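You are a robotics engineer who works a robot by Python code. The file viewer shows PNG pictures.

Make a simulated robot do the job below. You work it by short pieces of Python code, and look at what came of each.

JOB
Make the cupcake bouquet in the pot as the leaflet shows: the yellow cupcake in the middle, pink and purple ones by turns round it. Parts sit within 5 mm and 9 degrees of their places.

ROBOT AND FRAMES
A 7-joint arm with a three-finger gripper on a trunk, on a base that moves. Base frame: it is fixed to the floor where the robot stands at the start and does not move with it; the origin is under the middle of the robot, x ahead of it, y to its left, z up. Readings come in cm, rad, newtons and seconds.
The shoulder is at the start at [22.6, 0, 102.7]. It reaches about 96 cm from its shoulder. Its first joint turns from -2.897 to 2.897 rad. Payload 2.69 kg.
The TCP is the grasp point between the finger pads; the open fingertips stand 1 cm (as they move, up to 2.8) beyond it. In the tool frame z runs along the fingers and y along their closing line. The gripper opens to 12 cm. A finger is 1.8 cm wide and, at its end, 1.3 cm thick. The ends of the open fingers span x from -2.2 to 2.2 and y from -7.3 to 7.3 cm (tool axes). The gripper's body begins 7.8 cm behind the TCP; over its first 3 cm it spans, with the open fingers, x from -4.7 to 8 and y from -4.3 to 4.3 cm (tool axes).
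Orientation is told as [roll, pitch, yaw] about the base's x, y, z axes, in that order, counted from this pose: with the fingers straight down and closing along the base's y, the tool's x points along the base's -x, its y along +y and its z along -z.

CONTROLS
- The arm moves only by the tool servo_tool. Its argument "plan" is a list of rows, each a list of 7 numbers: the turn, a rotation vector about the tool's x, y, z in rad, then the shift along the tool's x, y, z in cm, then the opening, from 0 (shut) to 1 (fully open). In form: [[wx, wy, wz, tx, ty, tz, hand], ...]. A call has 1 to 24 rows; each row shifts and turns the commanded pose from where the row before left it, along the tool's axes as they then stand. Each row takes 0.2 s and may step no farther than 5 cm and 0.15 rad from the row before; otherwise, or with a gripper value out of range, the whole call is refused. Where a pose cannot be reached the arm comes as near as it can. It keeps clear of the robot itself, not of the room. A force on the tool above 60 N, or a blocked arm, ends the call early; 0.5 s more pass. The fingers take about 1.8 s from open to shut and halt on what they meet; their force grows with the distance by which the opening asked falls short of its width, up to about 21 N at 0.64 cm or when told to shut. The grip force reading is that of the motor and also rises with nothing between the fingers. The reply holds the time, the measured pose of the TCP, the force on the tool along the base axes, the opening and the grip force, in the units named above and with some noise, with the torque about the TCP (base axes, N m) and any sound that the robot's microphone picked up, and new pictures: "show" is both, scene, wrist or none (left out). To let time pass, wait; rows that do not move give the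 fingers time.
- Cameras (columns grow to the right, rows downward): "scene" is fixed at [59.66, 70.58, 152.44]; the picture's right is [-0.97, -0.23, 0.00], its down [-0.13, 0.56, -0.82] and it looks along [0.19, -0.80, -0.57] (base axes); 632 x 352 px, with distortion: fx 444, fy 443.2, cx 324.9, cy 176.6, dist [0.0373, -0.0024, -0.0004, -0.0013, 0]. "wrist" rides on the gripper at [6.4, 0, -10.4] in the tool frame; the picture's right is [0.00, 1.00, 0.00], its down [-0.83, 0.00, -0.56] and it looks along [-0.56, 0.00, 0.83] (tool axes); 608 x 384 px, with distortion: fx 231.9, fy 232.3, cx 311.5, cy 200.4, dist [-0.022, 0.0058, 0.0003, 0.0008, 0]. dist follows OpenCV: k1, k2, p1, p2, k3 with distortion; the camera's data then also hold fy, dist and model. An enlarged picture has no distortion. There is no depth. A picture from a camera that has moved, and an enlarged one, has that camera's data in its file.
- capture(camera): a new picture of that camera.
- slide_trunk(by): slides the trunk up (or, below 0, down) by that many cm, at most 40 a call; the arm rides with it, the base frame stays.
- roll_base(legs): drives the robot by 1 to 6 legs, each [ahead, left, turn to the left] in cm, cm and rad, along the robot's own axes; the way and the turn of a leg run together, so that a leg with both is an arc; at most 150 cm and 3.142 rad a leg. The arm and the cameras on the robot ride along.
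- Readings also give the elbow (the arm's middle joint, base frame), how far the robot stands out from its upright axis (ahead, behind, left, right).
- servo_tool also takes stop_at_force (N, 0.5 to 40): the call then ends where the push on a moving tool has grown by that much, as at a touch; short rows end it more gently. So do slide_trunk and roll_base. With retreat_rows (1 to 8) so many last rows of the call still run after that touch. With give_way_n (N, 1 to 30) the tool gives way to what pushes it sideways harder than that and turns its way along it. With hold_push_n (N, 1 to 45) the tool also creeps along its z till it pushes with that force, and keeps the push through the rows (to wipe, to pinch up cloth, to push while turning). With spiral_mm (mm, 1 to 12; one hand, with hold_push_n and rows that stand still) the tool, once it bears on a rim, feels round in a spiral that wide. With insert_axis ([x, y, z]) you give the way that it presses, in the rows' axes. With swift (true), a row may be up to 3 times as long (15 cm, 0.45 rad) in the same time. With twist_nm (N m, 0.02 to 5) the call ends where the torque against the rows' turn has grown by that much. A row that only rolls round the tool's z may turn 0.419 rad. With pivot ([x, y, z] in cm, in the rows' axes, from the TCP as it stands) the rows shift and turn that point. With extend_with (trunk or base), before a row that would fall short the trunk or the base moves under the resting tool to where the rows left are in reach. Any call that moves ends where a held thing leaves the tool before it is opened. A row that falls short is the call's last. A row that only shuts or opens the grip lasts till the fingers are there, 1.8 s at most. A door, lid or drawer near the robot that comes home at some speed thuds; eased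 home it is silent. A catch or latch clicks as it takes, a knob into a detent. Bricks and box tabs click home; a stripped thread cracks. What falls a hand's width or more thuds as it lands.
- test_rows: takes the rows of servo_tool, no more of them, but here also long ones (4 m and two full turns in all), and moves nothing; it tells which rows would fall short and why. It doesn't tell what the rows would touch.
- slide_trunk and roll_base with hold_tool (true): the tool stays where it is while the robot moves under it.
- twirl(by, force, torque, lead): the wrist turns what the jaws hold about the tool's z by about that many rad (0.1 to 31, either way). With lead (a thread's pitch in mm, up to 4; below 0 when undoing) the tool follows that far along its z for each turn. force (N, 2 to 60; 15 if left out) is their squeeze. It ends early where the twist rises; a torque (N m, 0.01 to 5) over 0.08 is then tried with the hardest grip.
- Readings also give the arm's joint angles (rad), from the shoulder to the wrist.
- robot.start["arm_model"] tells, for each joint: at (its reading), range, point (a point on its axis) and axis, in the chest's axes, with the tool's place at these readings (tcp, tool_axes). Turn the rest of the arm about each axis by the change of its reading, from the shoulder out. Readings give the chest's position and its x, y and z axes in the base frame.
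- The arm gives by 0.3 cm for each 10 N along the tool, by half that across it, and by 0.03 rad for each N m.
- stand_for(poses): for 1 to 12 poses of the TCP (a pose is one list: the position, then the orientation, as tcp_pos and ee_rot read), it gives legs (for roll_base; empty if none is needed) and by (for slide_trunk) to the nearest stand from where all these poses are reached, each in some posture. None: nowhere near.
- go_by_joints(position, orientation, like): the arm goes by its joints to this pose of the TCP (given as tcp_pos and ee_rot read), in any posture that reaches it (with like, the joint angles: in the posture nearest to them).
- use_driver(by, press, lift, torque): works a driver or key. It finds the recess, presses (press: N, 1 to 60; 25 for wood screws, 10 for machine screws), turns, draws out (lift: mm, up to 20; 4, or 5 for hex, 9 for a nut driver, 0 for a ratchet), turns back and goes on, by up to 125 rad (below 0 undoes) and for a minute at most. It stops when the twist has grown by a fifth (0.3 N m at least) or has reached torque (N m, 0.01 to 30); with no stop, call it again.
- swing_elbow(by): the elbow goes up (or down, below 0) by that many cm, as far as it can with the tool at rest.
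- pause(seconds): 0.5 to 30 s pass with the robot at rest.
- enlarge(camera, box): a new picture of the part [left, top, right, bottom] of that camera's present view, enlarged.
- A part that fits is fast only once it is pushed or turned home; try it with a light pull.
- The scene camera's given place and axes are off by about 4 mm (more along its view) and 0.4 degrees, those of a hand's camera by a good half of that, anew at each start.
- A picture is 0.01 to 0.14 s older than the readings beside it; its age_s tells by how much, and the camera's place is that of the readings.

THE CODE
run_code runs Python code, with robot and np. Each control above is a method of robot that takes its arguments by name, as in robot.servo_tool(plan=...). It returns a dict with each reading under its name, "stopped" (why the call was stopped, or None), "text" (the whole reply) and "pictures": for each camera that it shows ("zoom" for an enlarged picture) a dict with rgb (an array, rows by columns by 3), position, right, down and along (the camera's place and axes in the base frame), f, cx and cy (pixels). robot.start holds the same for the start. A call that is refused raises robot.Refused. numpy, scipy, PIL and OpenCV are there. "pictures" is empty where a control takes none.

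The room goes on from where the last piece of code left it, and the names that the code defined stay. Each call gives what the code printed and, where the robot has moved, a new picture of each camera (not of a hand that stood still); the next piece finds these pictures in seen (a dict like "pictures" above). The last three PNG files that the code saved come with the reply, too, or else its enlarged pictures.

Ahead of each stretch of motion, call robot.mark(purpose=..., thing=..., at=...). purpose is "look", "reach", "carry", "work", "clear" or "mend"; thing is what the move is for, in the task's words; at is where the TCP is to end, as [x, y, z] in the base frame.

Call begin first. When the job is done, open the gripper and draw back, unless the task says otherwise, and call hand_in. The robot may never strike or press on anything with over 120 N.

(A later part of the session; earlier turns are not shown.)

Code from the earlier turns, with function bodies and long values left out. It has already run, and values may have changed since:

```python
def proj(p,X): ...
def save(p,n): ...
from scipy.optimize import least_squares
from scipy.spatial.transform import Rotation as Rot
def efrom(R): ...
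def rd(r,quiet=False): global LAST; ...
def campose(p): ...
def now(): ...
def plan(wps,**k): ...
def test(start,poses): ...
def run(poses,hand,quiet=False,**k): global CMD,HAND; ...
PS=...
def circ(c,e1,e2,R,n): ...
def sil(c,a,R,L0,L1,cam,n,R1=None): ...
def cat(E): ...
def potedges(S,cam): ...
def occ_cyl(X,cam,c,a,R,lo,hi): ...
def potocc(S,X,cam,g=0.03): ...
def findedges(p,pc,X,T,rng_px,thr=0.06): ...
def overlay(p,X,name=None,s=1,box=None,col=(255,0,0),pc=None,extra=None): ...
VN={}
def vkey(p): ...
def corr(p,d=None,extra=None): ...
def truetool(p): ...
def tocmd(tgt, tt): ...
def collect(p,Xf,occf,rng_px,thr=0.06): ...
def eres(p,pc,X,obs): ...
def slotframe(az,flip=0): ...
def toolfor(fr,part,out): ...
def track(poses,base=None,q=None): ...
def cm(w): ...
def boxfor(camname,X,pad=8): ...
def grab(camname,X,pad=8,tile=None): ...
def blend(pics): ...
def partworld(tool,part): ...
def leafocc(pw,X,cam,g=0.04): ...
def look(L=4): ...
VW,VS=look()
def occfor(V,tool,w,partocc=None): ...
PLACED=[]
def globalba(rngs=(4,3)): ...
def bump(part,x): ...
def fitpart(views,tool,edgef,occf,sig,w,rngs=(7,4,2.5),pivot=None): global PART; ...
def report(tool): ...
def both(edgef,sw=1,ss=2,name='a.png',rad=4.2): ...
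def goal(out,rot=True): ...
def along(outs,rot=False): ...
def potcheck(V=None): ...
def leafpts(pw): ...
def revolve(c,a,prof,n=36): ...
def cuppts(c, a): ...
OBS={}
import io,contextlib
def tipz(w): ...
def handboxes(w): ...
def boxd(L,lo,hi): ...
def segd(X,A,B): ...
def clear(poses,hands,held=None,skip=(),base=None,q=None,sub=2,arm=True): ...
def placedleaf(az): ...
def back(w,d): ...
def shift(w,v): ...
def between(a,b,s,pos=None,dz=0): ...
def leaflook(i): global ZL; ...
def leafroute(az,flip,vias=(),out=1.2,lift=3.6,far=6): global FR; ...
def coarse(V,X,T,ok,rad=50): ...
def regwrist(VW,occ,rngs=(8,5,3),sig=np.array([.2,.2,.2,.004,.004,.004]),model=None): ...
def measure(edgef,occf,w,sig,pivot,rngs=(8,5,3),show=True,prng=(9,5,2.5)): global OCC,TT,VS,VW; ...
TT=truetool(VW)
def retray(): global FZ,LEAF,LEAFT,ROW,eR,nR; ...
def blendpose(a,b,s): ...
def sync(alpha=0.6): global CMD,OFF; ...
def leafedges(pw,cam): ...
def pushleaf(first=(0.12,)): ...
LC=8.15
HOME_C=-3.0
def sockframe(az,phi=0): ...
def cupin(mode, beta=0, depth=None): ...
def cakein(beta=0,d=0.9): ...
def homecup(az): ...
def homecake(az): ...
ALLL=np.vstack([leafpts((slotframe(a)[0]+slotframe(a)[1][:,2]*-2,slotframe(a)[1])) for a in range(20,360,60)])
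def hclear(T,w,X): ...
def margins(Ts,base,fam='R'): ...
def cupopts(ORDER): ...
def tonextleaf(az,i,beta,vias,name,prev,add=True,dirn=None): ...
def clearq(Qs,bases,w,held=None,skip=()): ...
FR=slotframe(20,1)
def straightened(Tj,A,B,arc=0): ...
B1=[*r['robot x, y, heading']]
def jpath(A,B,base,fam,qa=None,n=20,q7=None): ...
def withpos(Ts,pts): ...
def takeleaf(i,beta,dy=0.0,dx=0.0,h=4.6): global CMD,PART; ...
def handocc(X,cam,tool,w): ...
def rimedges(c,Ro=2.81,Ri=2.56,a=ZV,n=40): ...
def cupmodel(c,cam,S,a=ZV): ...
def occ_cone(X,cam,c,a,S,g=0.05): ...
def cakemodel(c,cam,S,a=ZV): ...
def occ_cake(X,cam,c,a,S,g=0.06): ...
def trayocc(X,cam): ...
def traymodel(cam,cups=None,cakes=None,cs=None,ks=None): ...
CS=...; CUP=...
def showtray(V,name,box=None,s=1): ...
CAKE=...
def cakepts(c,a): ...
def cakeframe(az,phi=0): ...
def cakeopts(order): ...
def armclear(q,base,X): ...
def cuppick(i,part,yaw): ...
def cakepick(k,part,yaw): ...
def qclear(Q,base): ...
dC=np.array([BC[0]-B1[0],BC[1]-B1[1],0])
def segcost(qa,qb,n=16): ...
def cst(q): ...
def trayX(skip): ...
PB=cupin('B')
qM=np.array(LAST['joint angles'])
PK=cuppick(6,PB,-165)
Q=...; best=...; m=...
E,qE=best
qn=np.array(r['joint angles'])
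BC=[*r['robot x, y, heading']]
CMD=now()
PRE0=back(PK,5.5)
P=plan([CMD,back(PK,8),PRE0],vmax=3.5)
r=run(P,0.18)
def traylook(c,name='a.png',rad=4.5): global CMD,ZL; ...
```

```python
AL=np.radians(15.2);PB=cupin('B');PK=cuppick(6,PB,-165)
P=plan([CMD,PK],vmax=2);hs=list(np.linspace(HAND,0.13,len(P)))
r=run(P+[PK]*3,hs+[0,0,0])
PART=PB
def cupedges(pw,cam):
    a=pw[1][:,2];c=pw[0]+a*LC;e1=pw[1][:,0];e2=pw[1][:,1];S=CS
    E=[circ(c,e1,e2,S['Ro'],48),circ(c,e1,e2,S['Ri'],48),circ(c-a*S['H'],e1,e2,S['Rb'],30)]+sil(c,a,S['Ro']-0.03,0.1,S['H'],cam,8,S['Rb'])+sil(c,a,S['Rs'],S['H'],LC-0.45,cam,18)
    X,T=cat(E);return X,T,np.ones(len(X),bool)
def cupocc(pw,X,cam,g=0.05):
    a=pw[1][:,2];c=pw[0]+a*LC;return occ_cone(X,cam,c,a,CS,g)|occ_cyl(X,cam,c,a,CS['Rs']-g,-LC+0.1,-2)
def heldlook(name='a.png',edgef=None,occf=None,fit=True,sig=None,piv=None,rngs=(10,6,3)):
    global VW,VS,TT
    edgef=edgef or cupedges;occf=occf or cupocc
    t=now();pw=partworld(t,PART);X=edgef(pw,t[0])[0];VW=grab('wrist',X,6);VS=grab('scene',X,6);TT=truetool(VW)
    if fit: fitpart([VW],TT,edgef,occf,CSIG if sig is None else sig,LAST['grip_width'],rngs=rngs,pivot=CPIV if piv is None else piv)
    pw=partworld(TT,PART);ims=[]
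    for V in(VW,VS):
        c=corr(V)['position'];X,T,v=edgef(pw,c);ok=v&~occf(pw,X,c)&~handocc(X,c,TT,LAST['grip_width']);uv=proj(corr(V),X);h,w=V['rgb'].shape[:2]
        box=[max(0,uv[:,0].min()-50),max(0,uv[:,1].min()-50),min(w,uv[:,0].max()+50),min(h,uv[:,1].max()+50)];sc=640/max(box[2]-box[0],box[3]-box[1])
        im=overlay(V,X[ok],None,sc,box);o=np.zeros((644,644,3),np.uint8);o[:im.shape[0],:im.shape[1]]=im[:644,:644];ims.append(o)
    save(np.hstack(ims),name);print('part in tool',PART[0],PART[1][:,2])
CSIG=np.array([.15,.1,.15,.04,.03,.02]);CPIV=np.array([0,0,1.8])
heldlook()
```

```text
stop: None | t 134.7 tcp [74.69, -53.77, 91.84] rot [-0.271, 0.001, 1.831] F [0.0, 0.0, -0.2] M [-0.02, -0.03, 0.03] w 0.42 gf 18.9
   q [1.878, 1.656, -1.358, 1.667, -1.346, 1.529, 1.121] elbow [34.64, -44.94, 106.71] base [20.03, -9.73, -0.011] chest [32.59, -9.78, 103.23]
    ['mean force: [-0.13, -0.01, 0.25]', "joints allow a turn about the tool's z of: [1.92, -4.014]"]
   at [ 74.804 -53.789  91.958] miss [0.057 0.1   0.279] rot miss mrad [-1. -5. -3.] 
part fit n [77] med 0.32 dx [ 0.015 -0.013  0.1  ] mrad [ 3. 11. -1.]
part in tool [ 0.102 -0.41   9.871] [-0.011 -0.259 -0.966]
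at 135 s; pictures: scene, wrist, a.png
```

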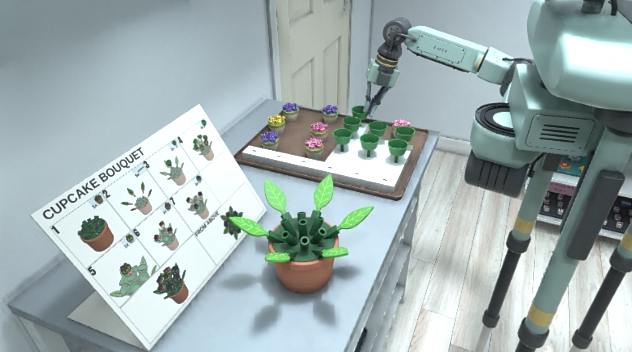

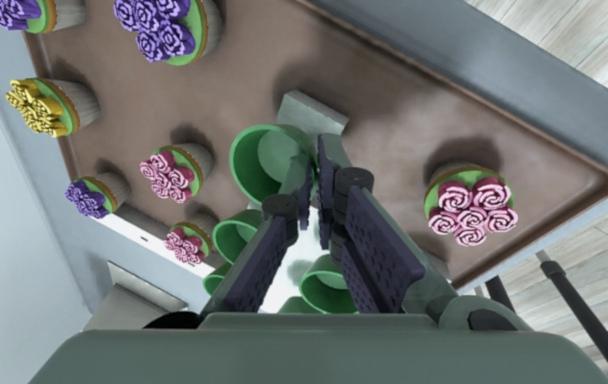

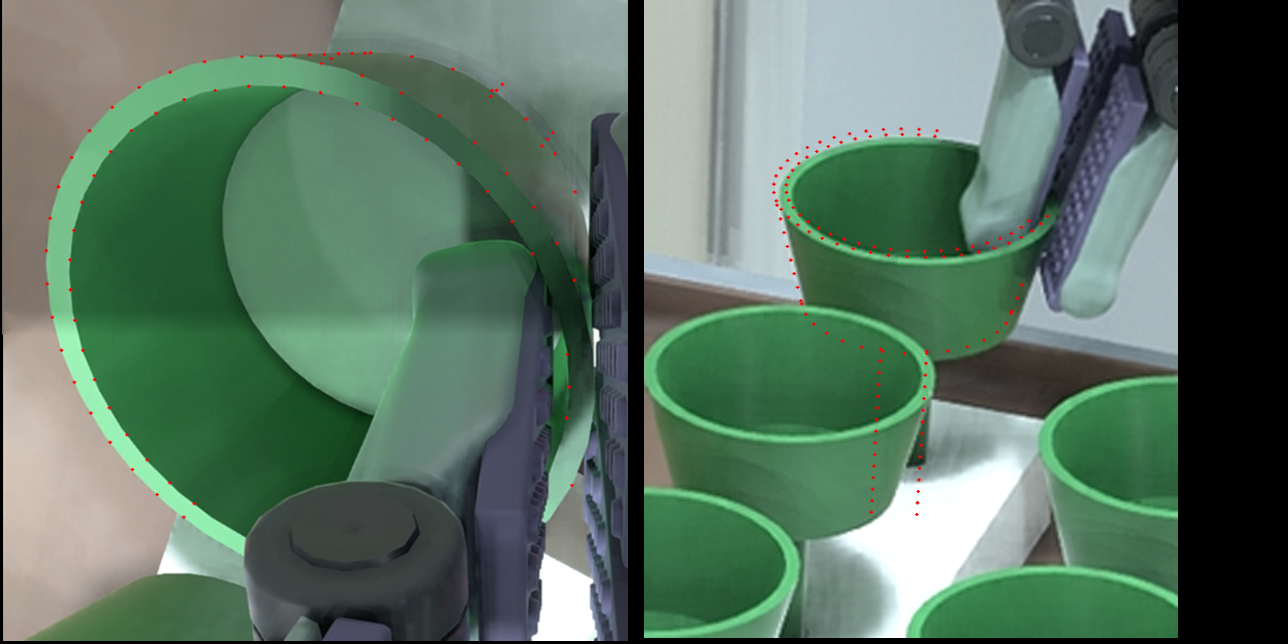

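```python
def heldcup(part):
    a=part[1][:,2];return np.vstack([cuppts(part[0]+a*LC,a)[::3],revolve(part[0],a,[(z,.47) for z in np.arange(0,5.7,.8)],6)])
def cuproute(i,az,phi,out=1.5,top=101.5,vias=None,zlift=10,q7=None,far=4.5):
    global FR
    OBS.pop('cup%d'%i,None);CUP[i]=None;FR=sockframe(az,phi);w1=toolfor(FR,PART,far);w2=toolfor(FR,PART,out)
    P0=[shift(CMD,[0,0,z]) for z in(0.5,1.5,2.7)];u=shift(CMD,[0,0,zlift*0.7])
    Ts,qb=jpath(u,w1,BC,'R',qa=track([u])[-1,:7],n=12,q7=q7);t0=u[0]+u[1]@PART[0];t1=w1[0]+w1[1]@PART[0]
    if vias is None: vias=[t0+(t1-t0)*[.08,.08,0]+[0,0,zlift*0.35+0.5],np.r_[(t0*.3+t1*.7)[:2],top]]
    Ts=[(p-R@PART[0],R) for p,R in withpos(Ts,[t0]+list(vias)+[t1])]
    P=P0+plan([P0[-1]]+Ts+[w2]);print(len(P),test(CMD,P+[toolfor(FR,PART,HOME_C-0.2)]));clear(P[3:],LAST['grip_width']/12,held=heldcup(PART));return P
sync()
P=cuproute(6,None,-110,vias=[[77.7,-51,93],[80,-30,98.5],[82,-4,101.5]])
print(np.array([np.r_[p,p+R@PART[0]] for p,R in P]).round(1)[::2])
```

```text
22 every row is in reach
  ik err 0.0 margin 0.11 q end [ 0.88  1.98 -1.02  2.03 -0.96  1.56  1.69] elbow zmin 109.0
  clear {'hand': {('cup5'): (5.41, 0), ('cup4'): (5.94, 0)}, 'part': {('pot'): (1.6, 18), ('cup5'): (3.44, 0), ('table'): (4.58, 0), ('L@260'): (5.16, 14)}, 'arm': {}}
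[[ 74.7 -53.8  92.3  77.7 -53.2  82.9]
 [ 74.7 -53.8  94.5  77.7 -53.2  85.1]
 [ 74.7 -53.8  98.9  77.7 -53.2  89.5]
 [ 75.1 -48.2 104.4  78.  -47.   95. ]
 [ 76.2 -40.3 106.4  79.  -38.6  97.1]
 [ 77.4 -32.2 107.8  80.  -30.2  98.5]
 [ 78.6 -24.1 109.2  80.8 -21.7  99.8]
 [ 79.7 -15.9 110.3  81.6 -13.4 101. ]
 [ 80.4  -7.7 110.8  81.9  -5.  101.5]
 [ 79.4   0.5 110.6  80.6   3.3 101.2]
 [ 77.6   5.6 108.6  78.6   8.4  99.1]]
at 135 s; pictures: scene, wrist
```

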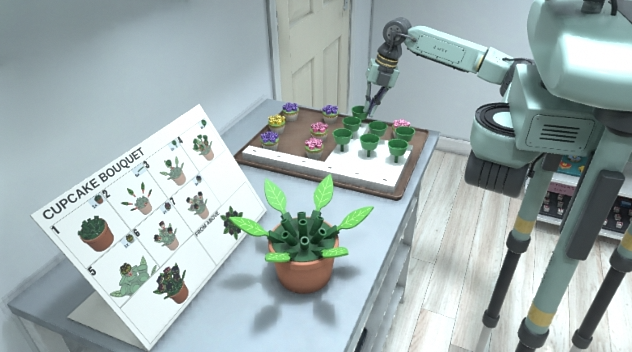

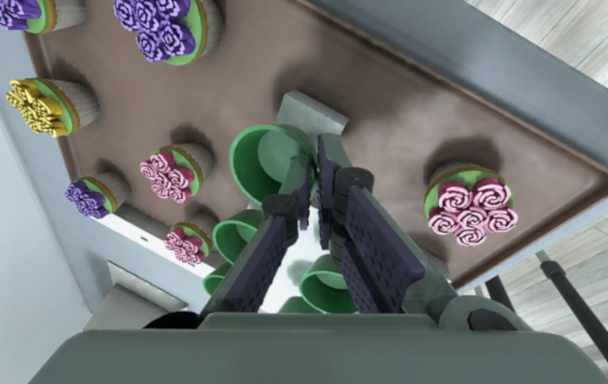

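```python
robot.mark(purpose='carry',thing='middle cup to the middle socket',at=list(map(float,P[-1][0])))
r=run(P,0)
def look(L=None):
    tl_=now();pw=partworld(tl_,PART);X=np.vstack([potedges(PS,tl_[0])[0],cupedges(pw,tl_[0])[0]])
    return grab('wrist',X,4),grab('scene',X,6)
def both(edgef,name='a.png',rad=5.2,occf=None,up=3.2):
    t=truetool(VW);pw=partworld(t,PART);ims=[];occf=occf or cupocc;w_=LAST['grip_width']
    for V in(VW,VS):
        pc=corr(V);c=pc['position'];X,T,v=edgef(pw,c);v=v&~occf(pw,X,c)&~handocc(X,c,t,w_)
        for g in PLACED:v&=~g(X,c)
        ctr=FR[0]+FR[1][:,2]*up;cc=proj(pc,ctr)[0];rp=rad*pc['f']/((ctr-c)@pc['along'])*(1 if V is VW else 1.25)
        h,w=V['rgb'].shape[:2];box=[max(0,cc[0]-rp),max(0,cc[1]-rp),min(w,cc[0]+rp),min(h,cc[1]+rp)]
        Xp=potedges(PS,c)[0];im=overlay(V,Xp[~OCC(Xp,c)],None,700/(2*rp),box,extra=X[v]);o=np.zeros((704,704,3),np.uint8);o[:im.shape[0],:im.shape[1]]=im[:704,:704];ims.append(o)
    save(np.hstack(ims),name)
measure(cupedges,cupocc,0.42,CSIG*0.7,CPIV,prng=(7,4,2.5))
```

```text
stop: None | t 139.6 tcp [77.41, 5.62, 107.06] rot [-0.262, -0.016, 2.796] F [-0.4, 0.3, -0.6] M [0.02, 0.02, 0.03] w 0.42 gf 19.1
   q [0.836, 1.911, -0.997, 2.042, -1.009, 1.62, 1.735] elbow [66.66, -32.98, 117.01] base [20.02, -9.73, -0.011] chest [32.59, -9.78, 103.24]
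    ["joints allow a turn about the tool's z of: [1.396, -4.887]"]
   at [ 77.437   5.622 107.107] miss [-0.18   0.    -0.015] rot miss mrad [1. 7. 3.] 
wrist reg shift [6 9] q 0.22 n 356 med 0.37 e [-0.082 -0.056 -0.02 ] [ 2.5 -0.2 -1.5]
part fit n [78, 136] med 0.25 dx [-0.036  0.002 -0.044] mrad [-4.  4. 23.]
tip in socket frame [ 0.028 -0.132  1.504] tilt mrad [ -6.  -5. -20.]
true [ 77.547   5.679 107.098] cmd-true [ 0.071 -0.057  0.024]
at 140 s; pictures: scene, wrist, a.png
```

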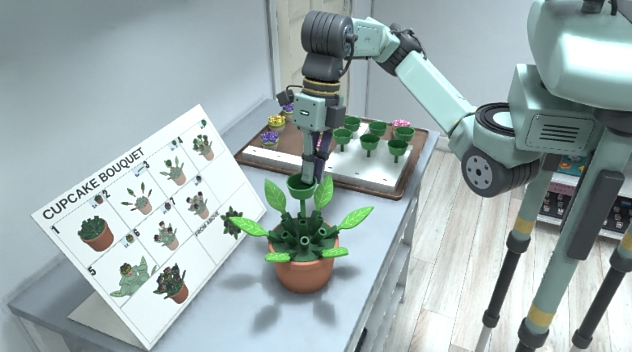

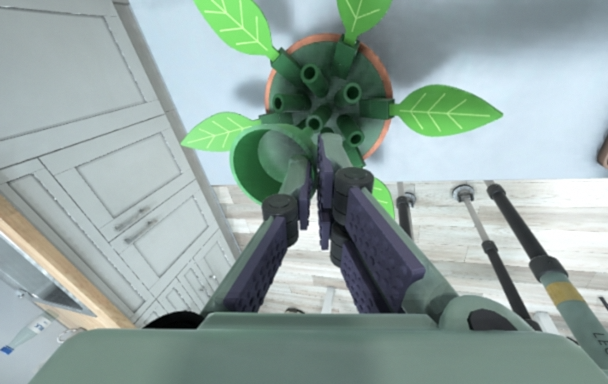

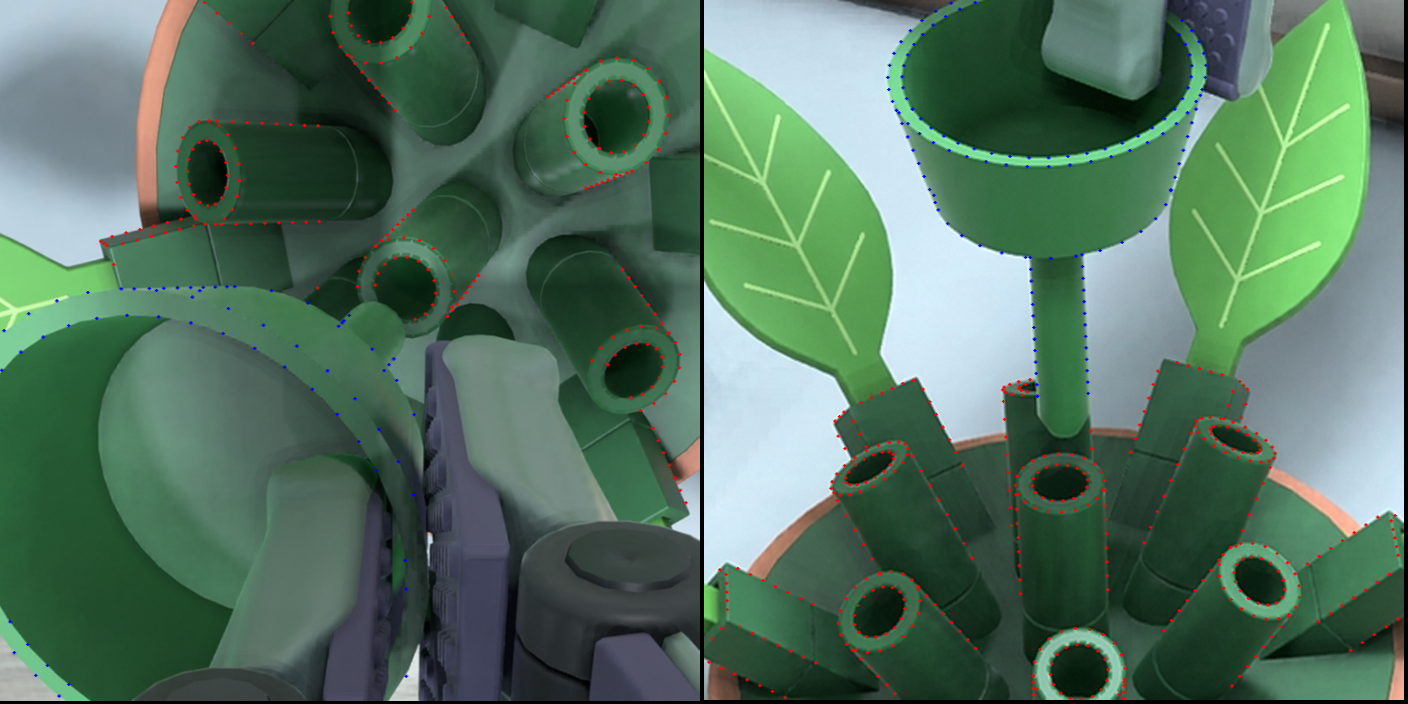

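```python
def goal(out,rot=False):
    R=TT[1]
    if rot:
        a=TT[1]@PART[1][:,2];ax=np.cross(a,FR[1][:,2]);R=Rot.from_rotvec(ax).as_matrix()@R
    return tocmd((FR[0]+FR[1][:,2]*out-R@PART[0],R),TT)
def pushcup(first,rot=False,name='cup'):
    robot.mark(purpose='work',thing='push the %s into its socket'%name,at=list(map(float,toolfor(FR,PART,HOME_C)[0])))
    outs=list(first)+[0.15,-0.1,-0.35,-0.65,-1.05,-1.5,-1.95,-2.35,-2.65,-2.82,-2.94,-3.04,-3.12,-3.2,-3.28,-3.36,-3.44]
    r=run([goal(o,rot) for o in outs],HAND,stop_at_force=3.5)
    print('F in socket frame',FR[1].T@np.array(r['contact_force']))
    measure(cupedges,cupocc,LAST['grip_width'],CSIG*0.5,CPIV,prng=(5,2.5));potcheck()
pushcup((1.1,0.7,0.4),name='middle cup')
```

```text
stop: stopped in row 17: the force on the tool changed by as much as was asked; the commanded pose now lies on the row's line, as far along as the tool got | t 143.4 tcp [77.47, 5.65, 102.83] rot [-0.262, -0.016, 2.796] F [-0.6, -0.7, 0.5] M [0.02, 0.0, -0.03] w 0.42 gf 18.3
   q [0.852, 1.857, -1.066, 2.124, -1.08, 1.559, 1.747] elbow [67.49, -33.57, 114.7] base [20.03, -9.73, -0.011] chest [32.58, -9.9, 103.13]
    ["joints allow a turn about the tool's z of: [1.396, -4.887]", "stopped in row 17: the force on the tool changed by as much as was asked; the commanded pose now lies on the row's line, as far along as the tool got"]
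   at [ 77.525   5.77  102.631] miss [-0.225  0.167  0.453] rot miss mrad [1. 4. 3.] STOPPED stopped in row 17: the force on the tool changed by as much as was asked; the commanded pose now lies on the row's line, as far along as the tool got
F in socket frame [ 0.863 -0.324  0.5  ]
wrist reg shift [ 0 13] q 0.205 n 267 med 0.42 e [ 0.024 -0.104 -0.141] [-0.1 -0.6 -0.5]
part fit n [76, 116] med 0.28 dx [-0.003 -0.006  0.028] mrad [-6.  4. -0.]
tip in socket frame [ 0.004  0.011 -2.949] tilt mrad [ -2. -11. -20.]
true [ 77.671   5.685 102.682] cmd-true [-0.145  0.085 -0.051]
pot shift [-0.004 -0.011] deg -0.11 n 450
at 143 s; pictures: scene, wrist, a.png
```

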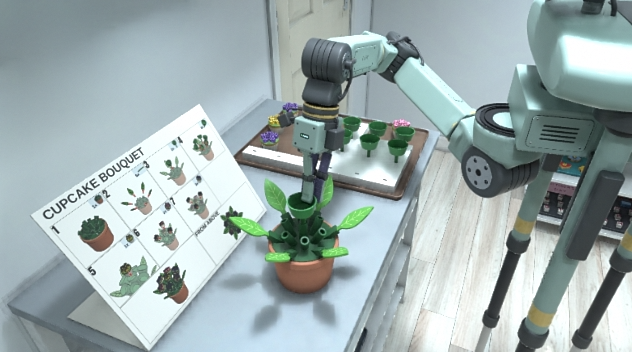

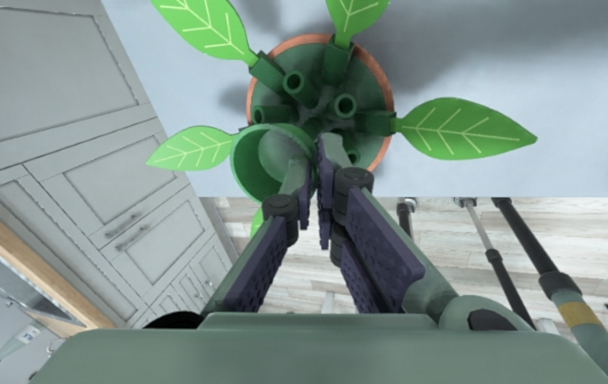

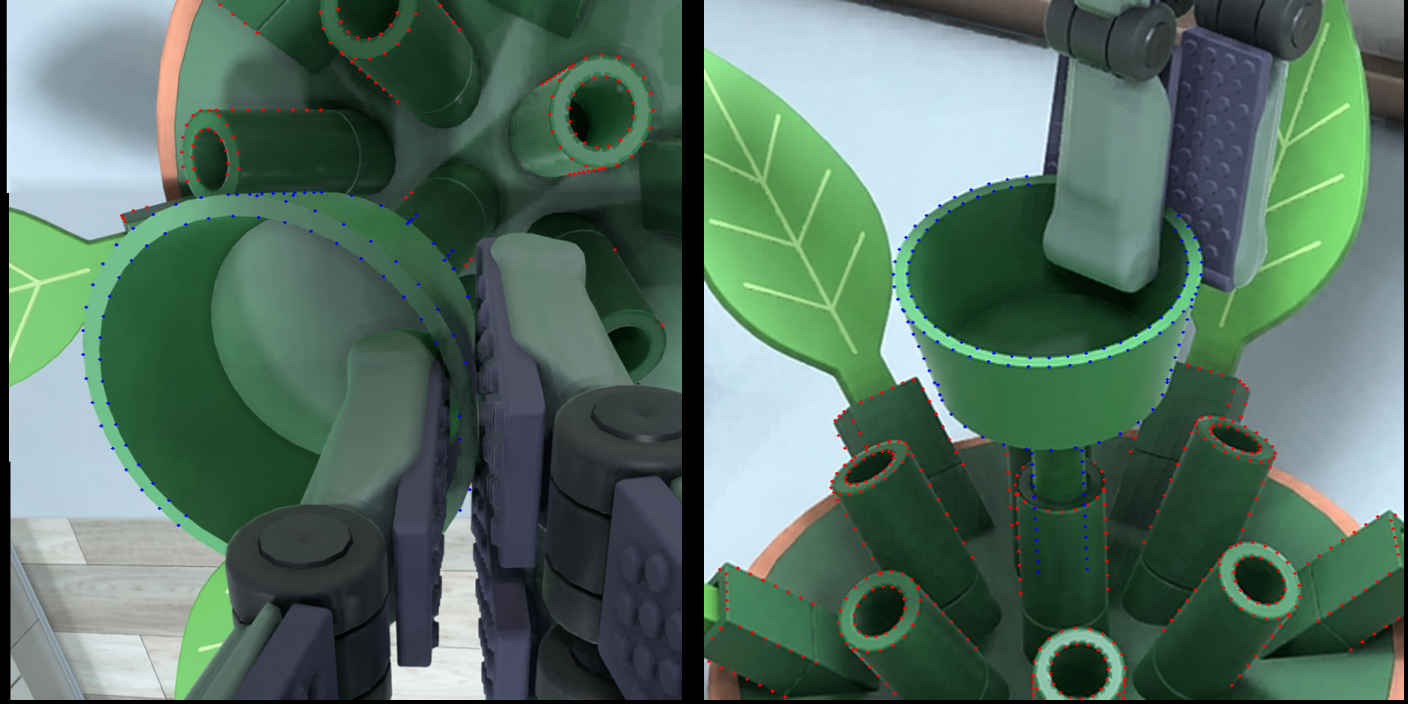

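```python
HOME_C=-2.97;PS['az']+=np.radians(-0.1)
def placedcup(az):
    c,R=sockframe(az);pw=(c+R[:,2]*HOME_C,R);OBS['C@%s'%az]=homecup(az);PLACED.append(lambda X,cam,pw=pw:cupocc(pw,X,cam,-0.12))
placedcup(None)
def cupopts(ORDER,only=None):
    C={}
    for i,az in enumerate(ORDER):
        if i==0 or (only and az not in only): continue
        X=np.vstack([ALLL]+[homecup(a) for a in ORDER[:i]]);o=[]
        for mode,beta in [('B',0),('A',-28),('A',28),('A',-35),('A',35)]:
            for phi in range(-180,180,10):
                T=toolfor(sockframe(az,phi),cupin(mode,beta),HOME_C);c=hclear(T,1.3 if mode=='B' else 6.4,X)
                if c>0.45:o.append((mode,beta,phi,c))
        C[az]=o
    return C
ORDER=[None,50,110,350,170,290,230];COPT=cupopts(ORDER)
for az in ORDER[1:]:
    o=COPT[az];Ts=[toolfor(sockframe(az,p),cupin(m,b),d) for d in(HOME_C,4) for m,b,p,c in o];m,Q=margins(Ts,BC);m=m.reshape(2,-1).min(0);m[np.abs(Q[:len(m),6])>2.8]=-1
    s=''
    for mode in 'BA':
        idx=[i for i in np.argsort(-m) if o[i][0]==mode and m[i]>0][:4];s+=' | '+' '.join('%s%d/%d c%.1f m%.2f q7 %.1f;'%(*o[i],m[i],Q[i,6]) for i in idx)
    print(az,s)
```

```text
50  |  | A35/-70 c1.2 m0.24 q7 0.2; A35/-60 c1.1 m0.23 q7 0.0; A-35/100 c1.7 m0.23 q7 -2.7; A35/-80 c1.4 m0.23 q7 0.4;
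110  | B0/120 c0.7 m0.02 q7 2.4; B0/110 c1.3 m0.00 q7 2.6; | A-35/110 c1.1 m0.15 q7 2.4; A-28/100 c0.5 m0.13 q7 2.6; A-35/120 c0.6 m0.10 q7 2.3; A-28/110 c1.1 m0.10 q7 2.5;
350  | B0/-120 c0.7 m0.18 q7 1.9; B0/-110 c1.3 m0.18 q7 1.7; B0/-100 c1.8 m0.17 q7 1.5; B0/-90 c1.2 m0.16 q7 1.3; | A28/-100 c0.5 m0.10 q7 1.6; A35/-110 c1.1 m0.06 q7 1.8; A28/-110 c1.1 m0.06 q7 1.8; A-35/-130 c0.6 m0.06 q7 2.0;
170  | B0/120 c0.7 m0.14 q7 1.3; B0/110 c1.3 m0.10 q7 1.5; B0/100 c1.8 m0.06 q7 1.7; B0/90 c1.3 m0.02 q7 2.0; | A-28/100 c0.5 m0.12 q7 1.7; A-28/110 c1.1 m0.08 q7 1.5; A-35/110 c1.1 m0.07 q7 1.5; A-28/120 c0.8 m0.04 q7 1.4;
290  | B0/-30 c0.9 m0.48 q7 1.2; B0/-40 c0.9 m0.47 q7 1.4; B0/-20 c0.7 m0.45 q7 1.0; B0/-50 c0.8 m0.43 q7 1.7; | A-28/-110 c0.7 m0.52 q7 2.6; A-35/-110 c0.6 m0.50 q7 2.6; A28/60 c0.5 m0.46 q7 -0.3; A35/60 c0.5 m0.43 q7 -0.3;
230  | B0/50 c0.8 m0.11 q7 1.0; B0/40 c0.9 m0.07 q7 1.2; B0/30 c0.9 m0.02 q7 1.4; |
at 143 s; pictures: none, as the robot has not moved
```

```python
def bestpicks(part,w,q7,n=6,items=None,pick=None,key=None):
    o=[];items=items if items is not None else [i for i in range(7) if CUP[i] is not None];pick=pick or cuppick;key=key or (lambda i:'cup%d'%i)
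    for i in items:
        ys=list(range(-180,180,10));Ts=[pick(i,part,y) for y in ys];m,Q=margins(Ts+[shift(T,[0,0,9]) for T in Ts],BC);m=m.reshape(2,-1).min(0);X=np.vstack([trayX(key(i)),OBS['foam']])
        for y,T,mm,q in zip(ys,Ts,m,Q):
            if mm>0.15 and abs(q[6])<2.75:
                c=min(hclear(T,w,X),hclear(back(T,2),w,X));o.append((min(mm,.4)+0.15*min(c,1.6)-0.12*abs(q[6]-q7)-(1 if c<0.6 else 0),i,y,round(float(mm),2),round(c,1),round(float(q[6]),1),round(float(q[0]),1)))
    o.sort(reverse=True);print('(item,yaw,margin,clear,q7,q1)',[x[1:] for x in o[:n]]);return o
PA=cupin('A',32);o=bestpicks(PA,7.0,0.5,8)
```

```text
(item,yaw,margin,clear,q7,q1) [(5, -60, 0.52, 1.2, -0.6, 1.9), (5, -50, 0.47, 1.3, -0.8, 1.9), (4, -60, 0.51, 1.0, -0.7, 2.1), (3, -60, 0.45, 1.0, -0.7, 2.4), (5, -70, 0.53, 0.7, -0.4, 2.0), (5, -130, 0.35, 0.7, 1.0, 1.9), (4, -70, 0.49, 0.6, -0.4, 2.2), (3, -70, 0.37, 0.7, -0.5, 2.4)]
at 143 s; pictures: none, as the robot has not moved
```

```python
def transit(pk,rel,hand,d_out=3.2,pre_d=5.5,top=107.5,dirn=None,vias=None,q7=None):
    sync();dv=-CMD[1][:,2] if dirn is None else dirn;o1=shift(CMD,dv*d_out);pre=back(pk,pre_d);a=back(pk,pre_d+3)
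    P0=plan([CMD,o1],vmax=1.7);u=shift(o1,dv*1.5+[0,0,1])
    Ts,qb=jpath(u,a,BC,'R',qa=track([u])[-1,:7],n=12,q7=q7)
    if vias is None: vias=[np.r_[(u[0]*.7+a[0]*.3)[:2],max(top,u[0][2]-1)]]
    Ts=withpos(Ts,[u[0]]+list(vias)+[a[0]]);P=plan([o1]+Ts+[pre],wmax=0.148)
    hs=list(np.interp(np.arange(len(P)),[1,max(3,len(P)-3)],[rel,hand]))
    print(len(P),test(CMD,P0+P+[pk]));clear(P0+P,[rel]*len(P0)+hs)
    def go(prev,name):
        robot.mark(purpose='clear',thing=prev,at=list(map(float,o1[0])))
        r=run([CMD]+P0,rel,quiet=True);assert not r['stopped']
        robot.mark(purpose='reach',thing=name,at=list(map(float,pk[0])))
        r=run(P,hs);assert not r['stopped']
    return go
PK=cuppick(5,PA,-130)
go=transit(PK,0.125,0.56,top=107)
```

```text
15 every row is in reach
  ik err 0.0 margin 0.23 q end [ 1.89  1.58 -1.16  2.26 -1.79  1.6   1.01] elbow zmin 104.0
  clear {'hand': {('C@None'): (0.47, 0), ('cup4'): (2.55, 16), ('cup2'): (3.23, 16), ('cup5'): (3.58, 16)}, 'part': {}, 'arm': {}}
at 143 s; pictures: scene, wrist
```

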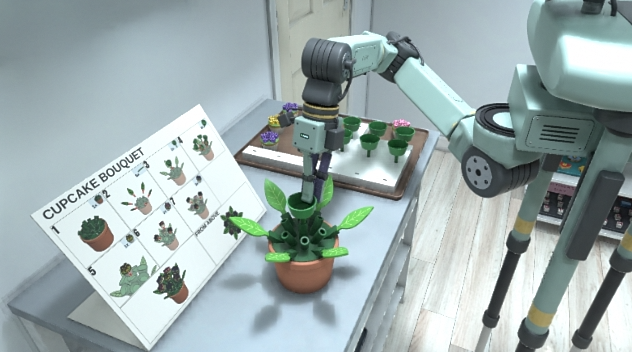

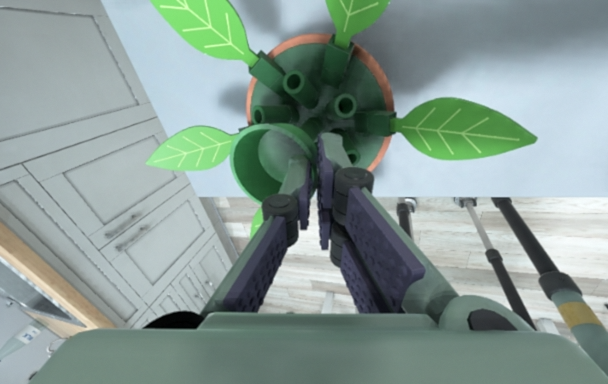

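```python
go('middle cup','cup for the far left socket');traylook(CUP[5])
```

```text
at [ 77.456   5.095 105.718] miss [ 0.021  0.205 -0.055] rot miss mrad [-0. -1. -3.] 
stop: None | t 148.2 tcp [75.77, -43.24, 96.5] rot [-0.003, 0.565, 2.44] F [0.2, 0.5, -0.6] M [0.0, -0.02, -0.01] w 6.72 gf 0.1
   q [1.906, 1.567, -1.155, 2.264, -1.794, 1.597, 1.005] elbow [33.47, -44.74, 104.15] base [20.03, -9.73, -0.011] chest [32.51, -9.8, 102.94]
    ["joints allow a turn about the tool's z of: [2.094, -4.014]"]
   at [ 75.836 -43.204  96.609] miss [-0.194 -0.232  0.346] rot miss mrad [-2. -7. -4.] 
wrist reg shift [-2 -1] q 0.144 n 326 med 0.59 e [ 0.029 -0.03   0.14 ] [-0.5  0.  -1. ]
true [ 75.834 -43.24   96.469] cmd-true [ 0.197  0.268 -0.205] centre in tool [-0.169 -0.325  6.962]
at 148 s; pictures: scene, wrist, a.png
```

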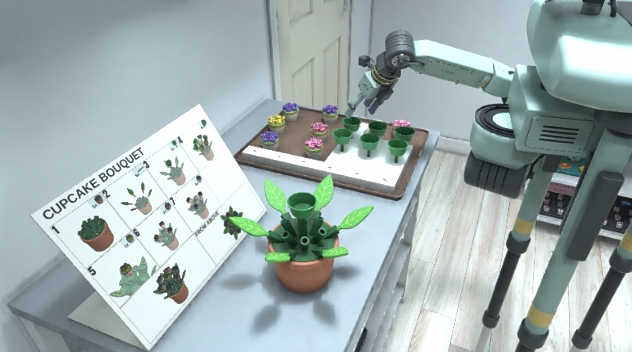

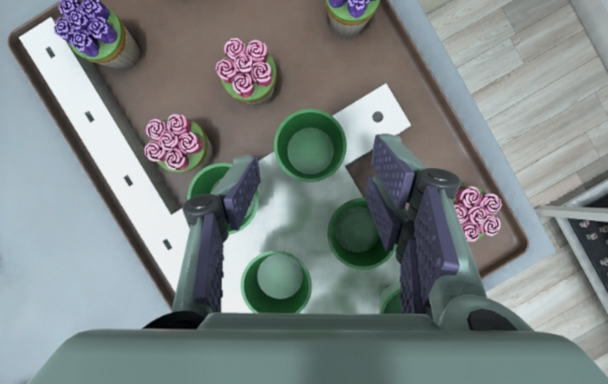

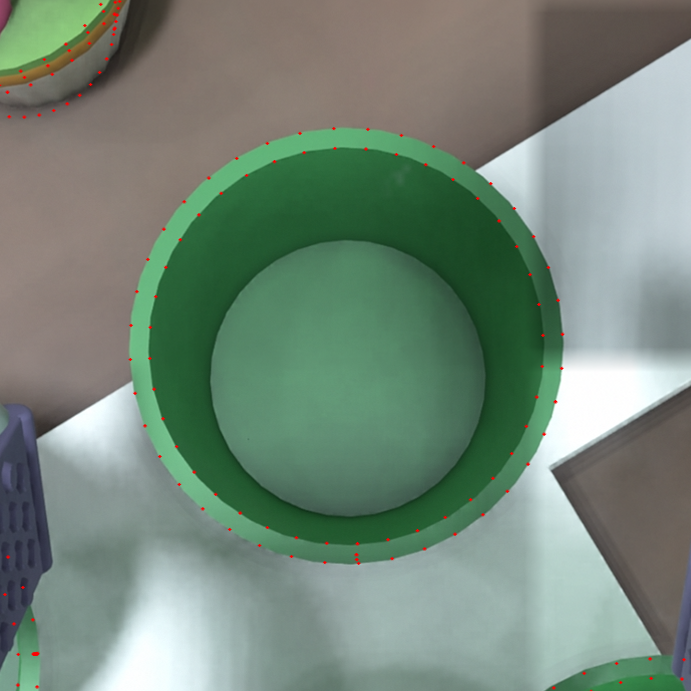

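```python
def take(pk,part,close,h_end=None,nclose=3,skip=()):
    global PART
    P=plan([CMD,back(pk,3.2),pk],vmax=1.8);hs=list(np.linspace(HAND,h_end or HAND,len(P)));clear(P,hs,skip=skip,arm=False)
    r=run(P+[pk]*nclose,hs+[close]*nclose);PART=part;assert not r['stopped'];return r
take(PK,PA,0,skip=['cup5'])
CPIV=np.array([0,0,1.3]);heldlook(sig=np.array([.2,.1,.2,.03,.05,.03]))
```

```text
clear {'hand': {('cup2'): (0.72, 3), ('cup4'): (1.2, 2), ('foam'): (3.78, 4), ('K2'): (4.64, 4)}, 'part': {}, 'arm': {}}
stop: None | t 150.8 tcp [78.26, -44.64, 91.41] rot [0.001, 0.555, 2.442] F [0.2, -0.1, 0.1] M [-0.02, 0.02, 0.01] w 5.53 gf 20.9
   q [1.868, 1.515, -1.292, 2.218, -1.92, 1.532, 0.997] elbow [35.07, -45.1, 101.83] base [20.03, -9.73, -0.011] chest [32.52, -9.8, 102.94]
    ['mean force: [-0.01, 0.01, 0.05]', "joints allow a turn about the tool's z of: [2.269, -4.014]"]
   at [ 78.349 -44.621  91.517] miss [ 0.085  0.225 -0.082] rot miss mrad [ 1.  2. -2.] 
part fit n [86] med 0.29 dx [ 0.086  0.014 -0.175] mrad [-4.  3. -3.]
part in tool [-4.213  0.053  8.049] [ 0.527 -0.005 -0.85 ]
at 151 s; pictures: scene, wrist, a.png
```

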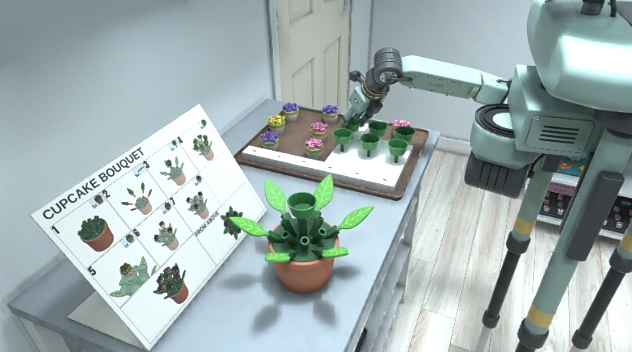

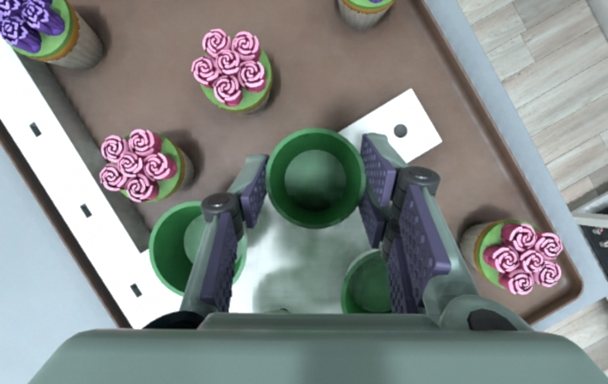

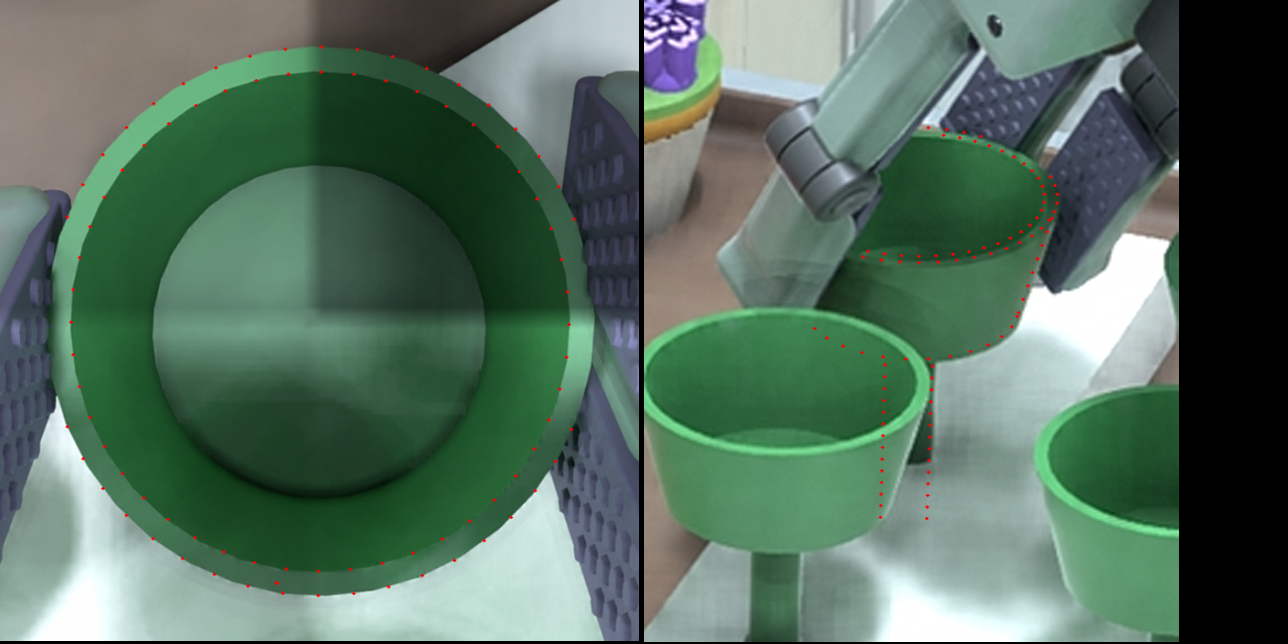

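```python
def thru(pw,X,cam):
    a=pw[1][:,2];c=pw[0]+a*LC;d=cam-X;t=((c-X)@a)/(d@a);Y=X+d*t[:,None];h=(X-c)@a;rr=np.linalg.norm(X-c-np.outer(h,a),axis=1)
    return (np.linalg.norm(Y-c,axis=1)<CS['Ri']-0.12)&(t>0)&(np.abs(h+2.25)<0.02)&(rr<2.03)
def cupedges(pw,cam):
    a=pw[1][:,2];c=pw[0]+a*LC;e1=pw[1][:,0];e2=pw[1][:,1];S=CS
    E=[circ(c,e1,e2,S['Ro'],48),circ(c,e1,e2,S['Ri'],48),circ(c-a*2.25,e1,e2,2.0,36),circ(c-a*S['H'],e1,e2,S['Rb'],30)]+sil(c,a,S['Ro']-0.03,0.1,S['H'],cam,8,S['Rb'])+sil(c,a,S['Rs'],S['H'],LC-0.45,cam,18)
    X,T=cat(E);return X,T,np.ones(len(X),bool)
def cupocc(pw,X,cam,g=0.05):
    a=pw[1][:,2];c=pw[0]+a*LC;o=occ_cone(X,cam,c,a,CS,g)|occ_cyl(X,cam,c,a,CS['Rs']-g,-LC+0.1,-2)
    return o&~thru(pw,X,cam)
ASIG=np.array([.15,.1,.15,.03,.05,.03]);heldlook(sig=ASIG,rngs=(5,2.5));sync()
P=cuproute(5,50,-65,vias=[[79.2,-43.5,93],[85,-20,100.5],[88.5,1,103],[86,10.5,102.3]],far=4)
print(np.array([np.r_[p,p+R@PART[0]] for p,R in P]).round(1)[::2])
```

```text
part fit n [122] med 0.39 dx [-0.003 -0.001 -0.003] mrad [-3. 12. -2.]
part in tool [-4.137  0.077  8.094] [ 0.518 -0.008 -0.856]
24 every row is in reach
  ik err 0.0 margin 0.13 q end [ 0.39  1.89 -1.23  1.56 -1.03  1.79  0.08] elbow zmin 104.0
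  clear {'hand': {('cup2'): (3.2, 0), ('cup4'): (3.3, 0), ('L@20'): (3.87, 20), ('C@None'): (4.56, 20)}, 'part': {('pot'): (1.61, 20), ('foam'): (1.98, 0), ('C@None'): (3.02, 20), ('cup2'): (3.48, 0)}, 'arm': {}}
[[ 78.3 -44.7  92.   78.8 -45.3  83. ]
 [ 78.3 -44.7  94.2  78.8 -45.3  85.2]
 [ 78.3 -44.7  98.5  78.8 -45.3  89.4]
 [ 80.1 -40.5 104.   79.8 -40.8  95. ]
 [ 82.8 -33.3 106.7  81.8 -33.5  97.7]
 [ 85.3 -25.7 108.3  83.6 -26.1  99.4]
 [ 87.5 -17.9 109.6  85.3 -18.6 100.8]
 [ 89.5 -10.1 110.6  86.9 -11.2 102. ]
 [ 91.   -2.1 111.3  88.2  -3.6 102.8]
 [ 90.9   6.  111.3  88.1   4.  102.9]
 [ 88.5  13.3 110.5  85.7  10.8 102.2]
 [ 84.7  15.5 106.   82.1  12.8  97.7]]
at 151 s; pictures: scene, wrist, a.png
```

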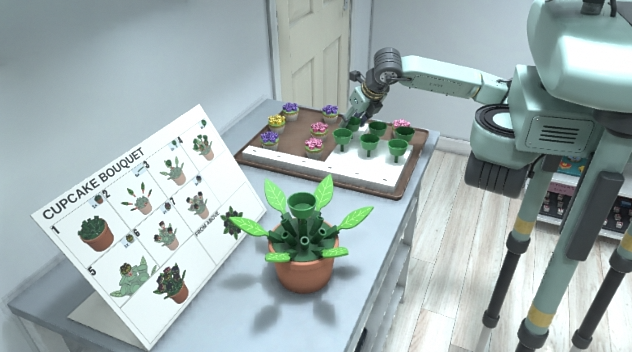

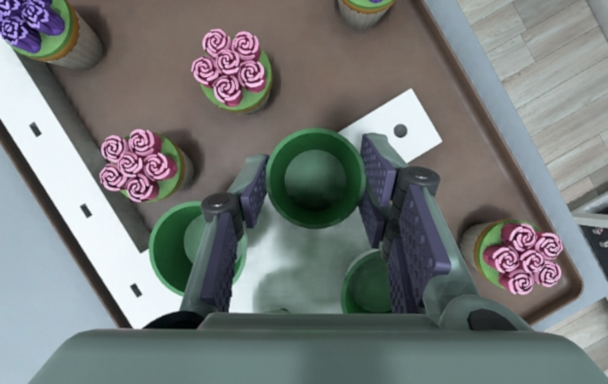

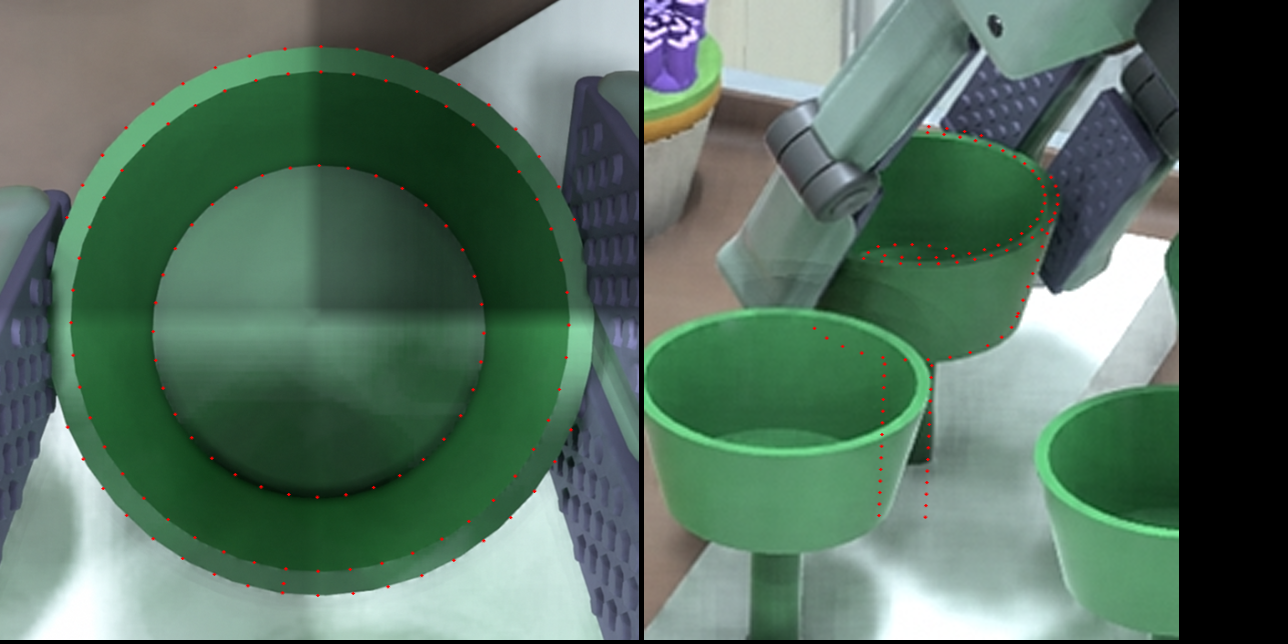

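```python
robot.mark(purpose='carry',thing='cup to the far left socket',at=list(map(float,P[-1][0])))
r=run(P,0)
def rho(r,fs): return np.sign(r)*np.sqrt(np.log1p((r/fs)**2))*fs
def measure2(edgef,occf,sig,piv,ref=None,refocc=None,show=True,fresh=True,**kw):
    global VW,VS,TT,OCC,PART
    w=LAST['grip_width'];ref=ref or (lambda c:potedges(PS,c))
    if fresh:
        t=now();pw=partworld(t,PART);X=np.vstack([ref(t[0])[0],edgef(pw,t[0])[0]]);VW=grab('wrist',X,4);VS=grab('scene',X,6)
    k=vkey(VW);VN.pop(k,None);t=truetool(VW)
    dpos=np.array(LAST['tcp_pos'])-t[0];e0=np.r_[campose(VW)[1].T@dpos*0.5,0,0,0];VN[k]=e0.copy();P0=PART
    def mkocc():
        tt=truetool(VW);pw=partworld(tt,PART);po=lambda X,c:occf(pw,X,c,-0.1)
        return occfor(VW,tt,w,po) if refocc is None else (lambda X,c:refocc(X,c)|handocc(X,c,tt,w)|po(X,c))
    # the part in the hand, from the wrist camera alone
    with contextlib.redirect_stdout(io.StringIO()): fitpart([VW],truetool(VW),edgef,occf,sig,w,rngs=(8,4),pivot=piv)
    P1=PART;c=corr(VW)['position'];X,T=ref(c);ok=~mkocc()(X,c);uv=proj(corr(VW),X);h_,w_=VW['rgb'].shape[:2];nv_=int((ok&(uv[:,0]>0)&(uv[:,0]<w_)&(uv[:,1]>0)&(uv[:,1]<h_)).sum());sh=None
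    if nv_>70:
        sh,dep,q=coarse(VW,X,T,ok,rad=24);VN[k][:2]+=-sh*dep/VW['f']
    es=np.array([.12,.12,.12,.0025,.0025,.0025]);x=np.r_[VN[k],np.zeros(6)]
    def mk(y):
        Rd=Rot.from_rotvec(y[3:]).as_matrix();return piv+Rd@(P1[0]-piv)+y[:3],Rd@P1[1]
    for rg in(7,4,2.5):
        VN[k]=x[:6].copy();PART=mk(x[6:]);tt=truetool(VW);pw=partworld(tt,PART);OCC=mkocc()
        o0=collect(VW,ref,OCC,rg,0.1);obs=[]
        for V in(VW,VS):
            pc=corr(V);c=pc['position'];X,T,v=edgef(pw,c);uv,nv,ok=findedges(V,pc,X,T,rg if V is VW else max(2,rg*.8),0.1)
            ok&=v&~occf(pw,X,c)&~potocc(PS,X,c,-0.03)&~handocc(X,c,tt,w)
            for g in PLACED: ok&=~g(X,c)
            obs.append((uv,nv,ok))
        def f(x):
            VN[k]=x[:6].copy();pw=partworld(truetool(VW),mk(x[6:]));pc=corr(VW);fs=max(0.8,rg/3.5)
            o=[rho(eres(VW,pc,ref(pc['position'])[0],o0),fs)]
            for V,ob in zip((VW,VS),obs):
                pc=corr(V);o.append(rho(eres(V,pc,edgef(pw,pc['position'])[0],ob),fs))
            return np.r_[np.concatenate(o),(x[:6]-e0)/es,x[6:]/sig]
        s=least_squares(f,x,x_scale=np.r_[es,sig],max_nfev=10);x=s.x;f(x)
    PART=mk(x[6:]);TT=truetool(VW);OCC=mkocc()
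    print('n ref',int(o0[2].sum()),'part',[int(o[2].sum()) for o in obs],'shift',sh,'med',np.median(np.abs(s.fun[:-12])).round(2),'e',x[:3].round(2),(x[3:6]*1e3).round(1),'part moved',(PART[0]-P0[0]).round(2))
    report(TT)
    if show: both(edgef,occf=occf,**kw)
measure2(cupedges,cupocc,ASIG,CPIV)
```

```text
stop: None | t 156.0 tcp [84.27, 14.92, 104.48] rot [-0.21, 0.092, -1.899] F [0.9, 0.9, 0.6] M [0.03, 0.0, -0.01] w 5.53 gf 21.1
   q [0.391, 1.878, -1.232, 1.569, -1.035, 1.789, 0.079] elbow [74.98, -19.89, 114.74] base [20.03, -9.73, -0.011] chest [32.52, -9.8, 102.98]
    ["joints allow a turn about the tool's z of: [2.967, -3.142]"]
   at [ 84.232  14.981 104.529] miss [-0.092  0.182 -0.241] rot miss mrad [ 1.  3. -0.] 
n ref 105 part [122, 101] shift [-8  2] med 0.32 e [ 0.09 -0.02 -0.06] [ 0.1  2.3 -1.7] part moved [0.04 0.04 0.03]
tip in socket frame [0.052 0.323 1.375] tilt mrad [ 7. -4.  3.]
at 156 s; pictures: scene, wrist, a.png
```

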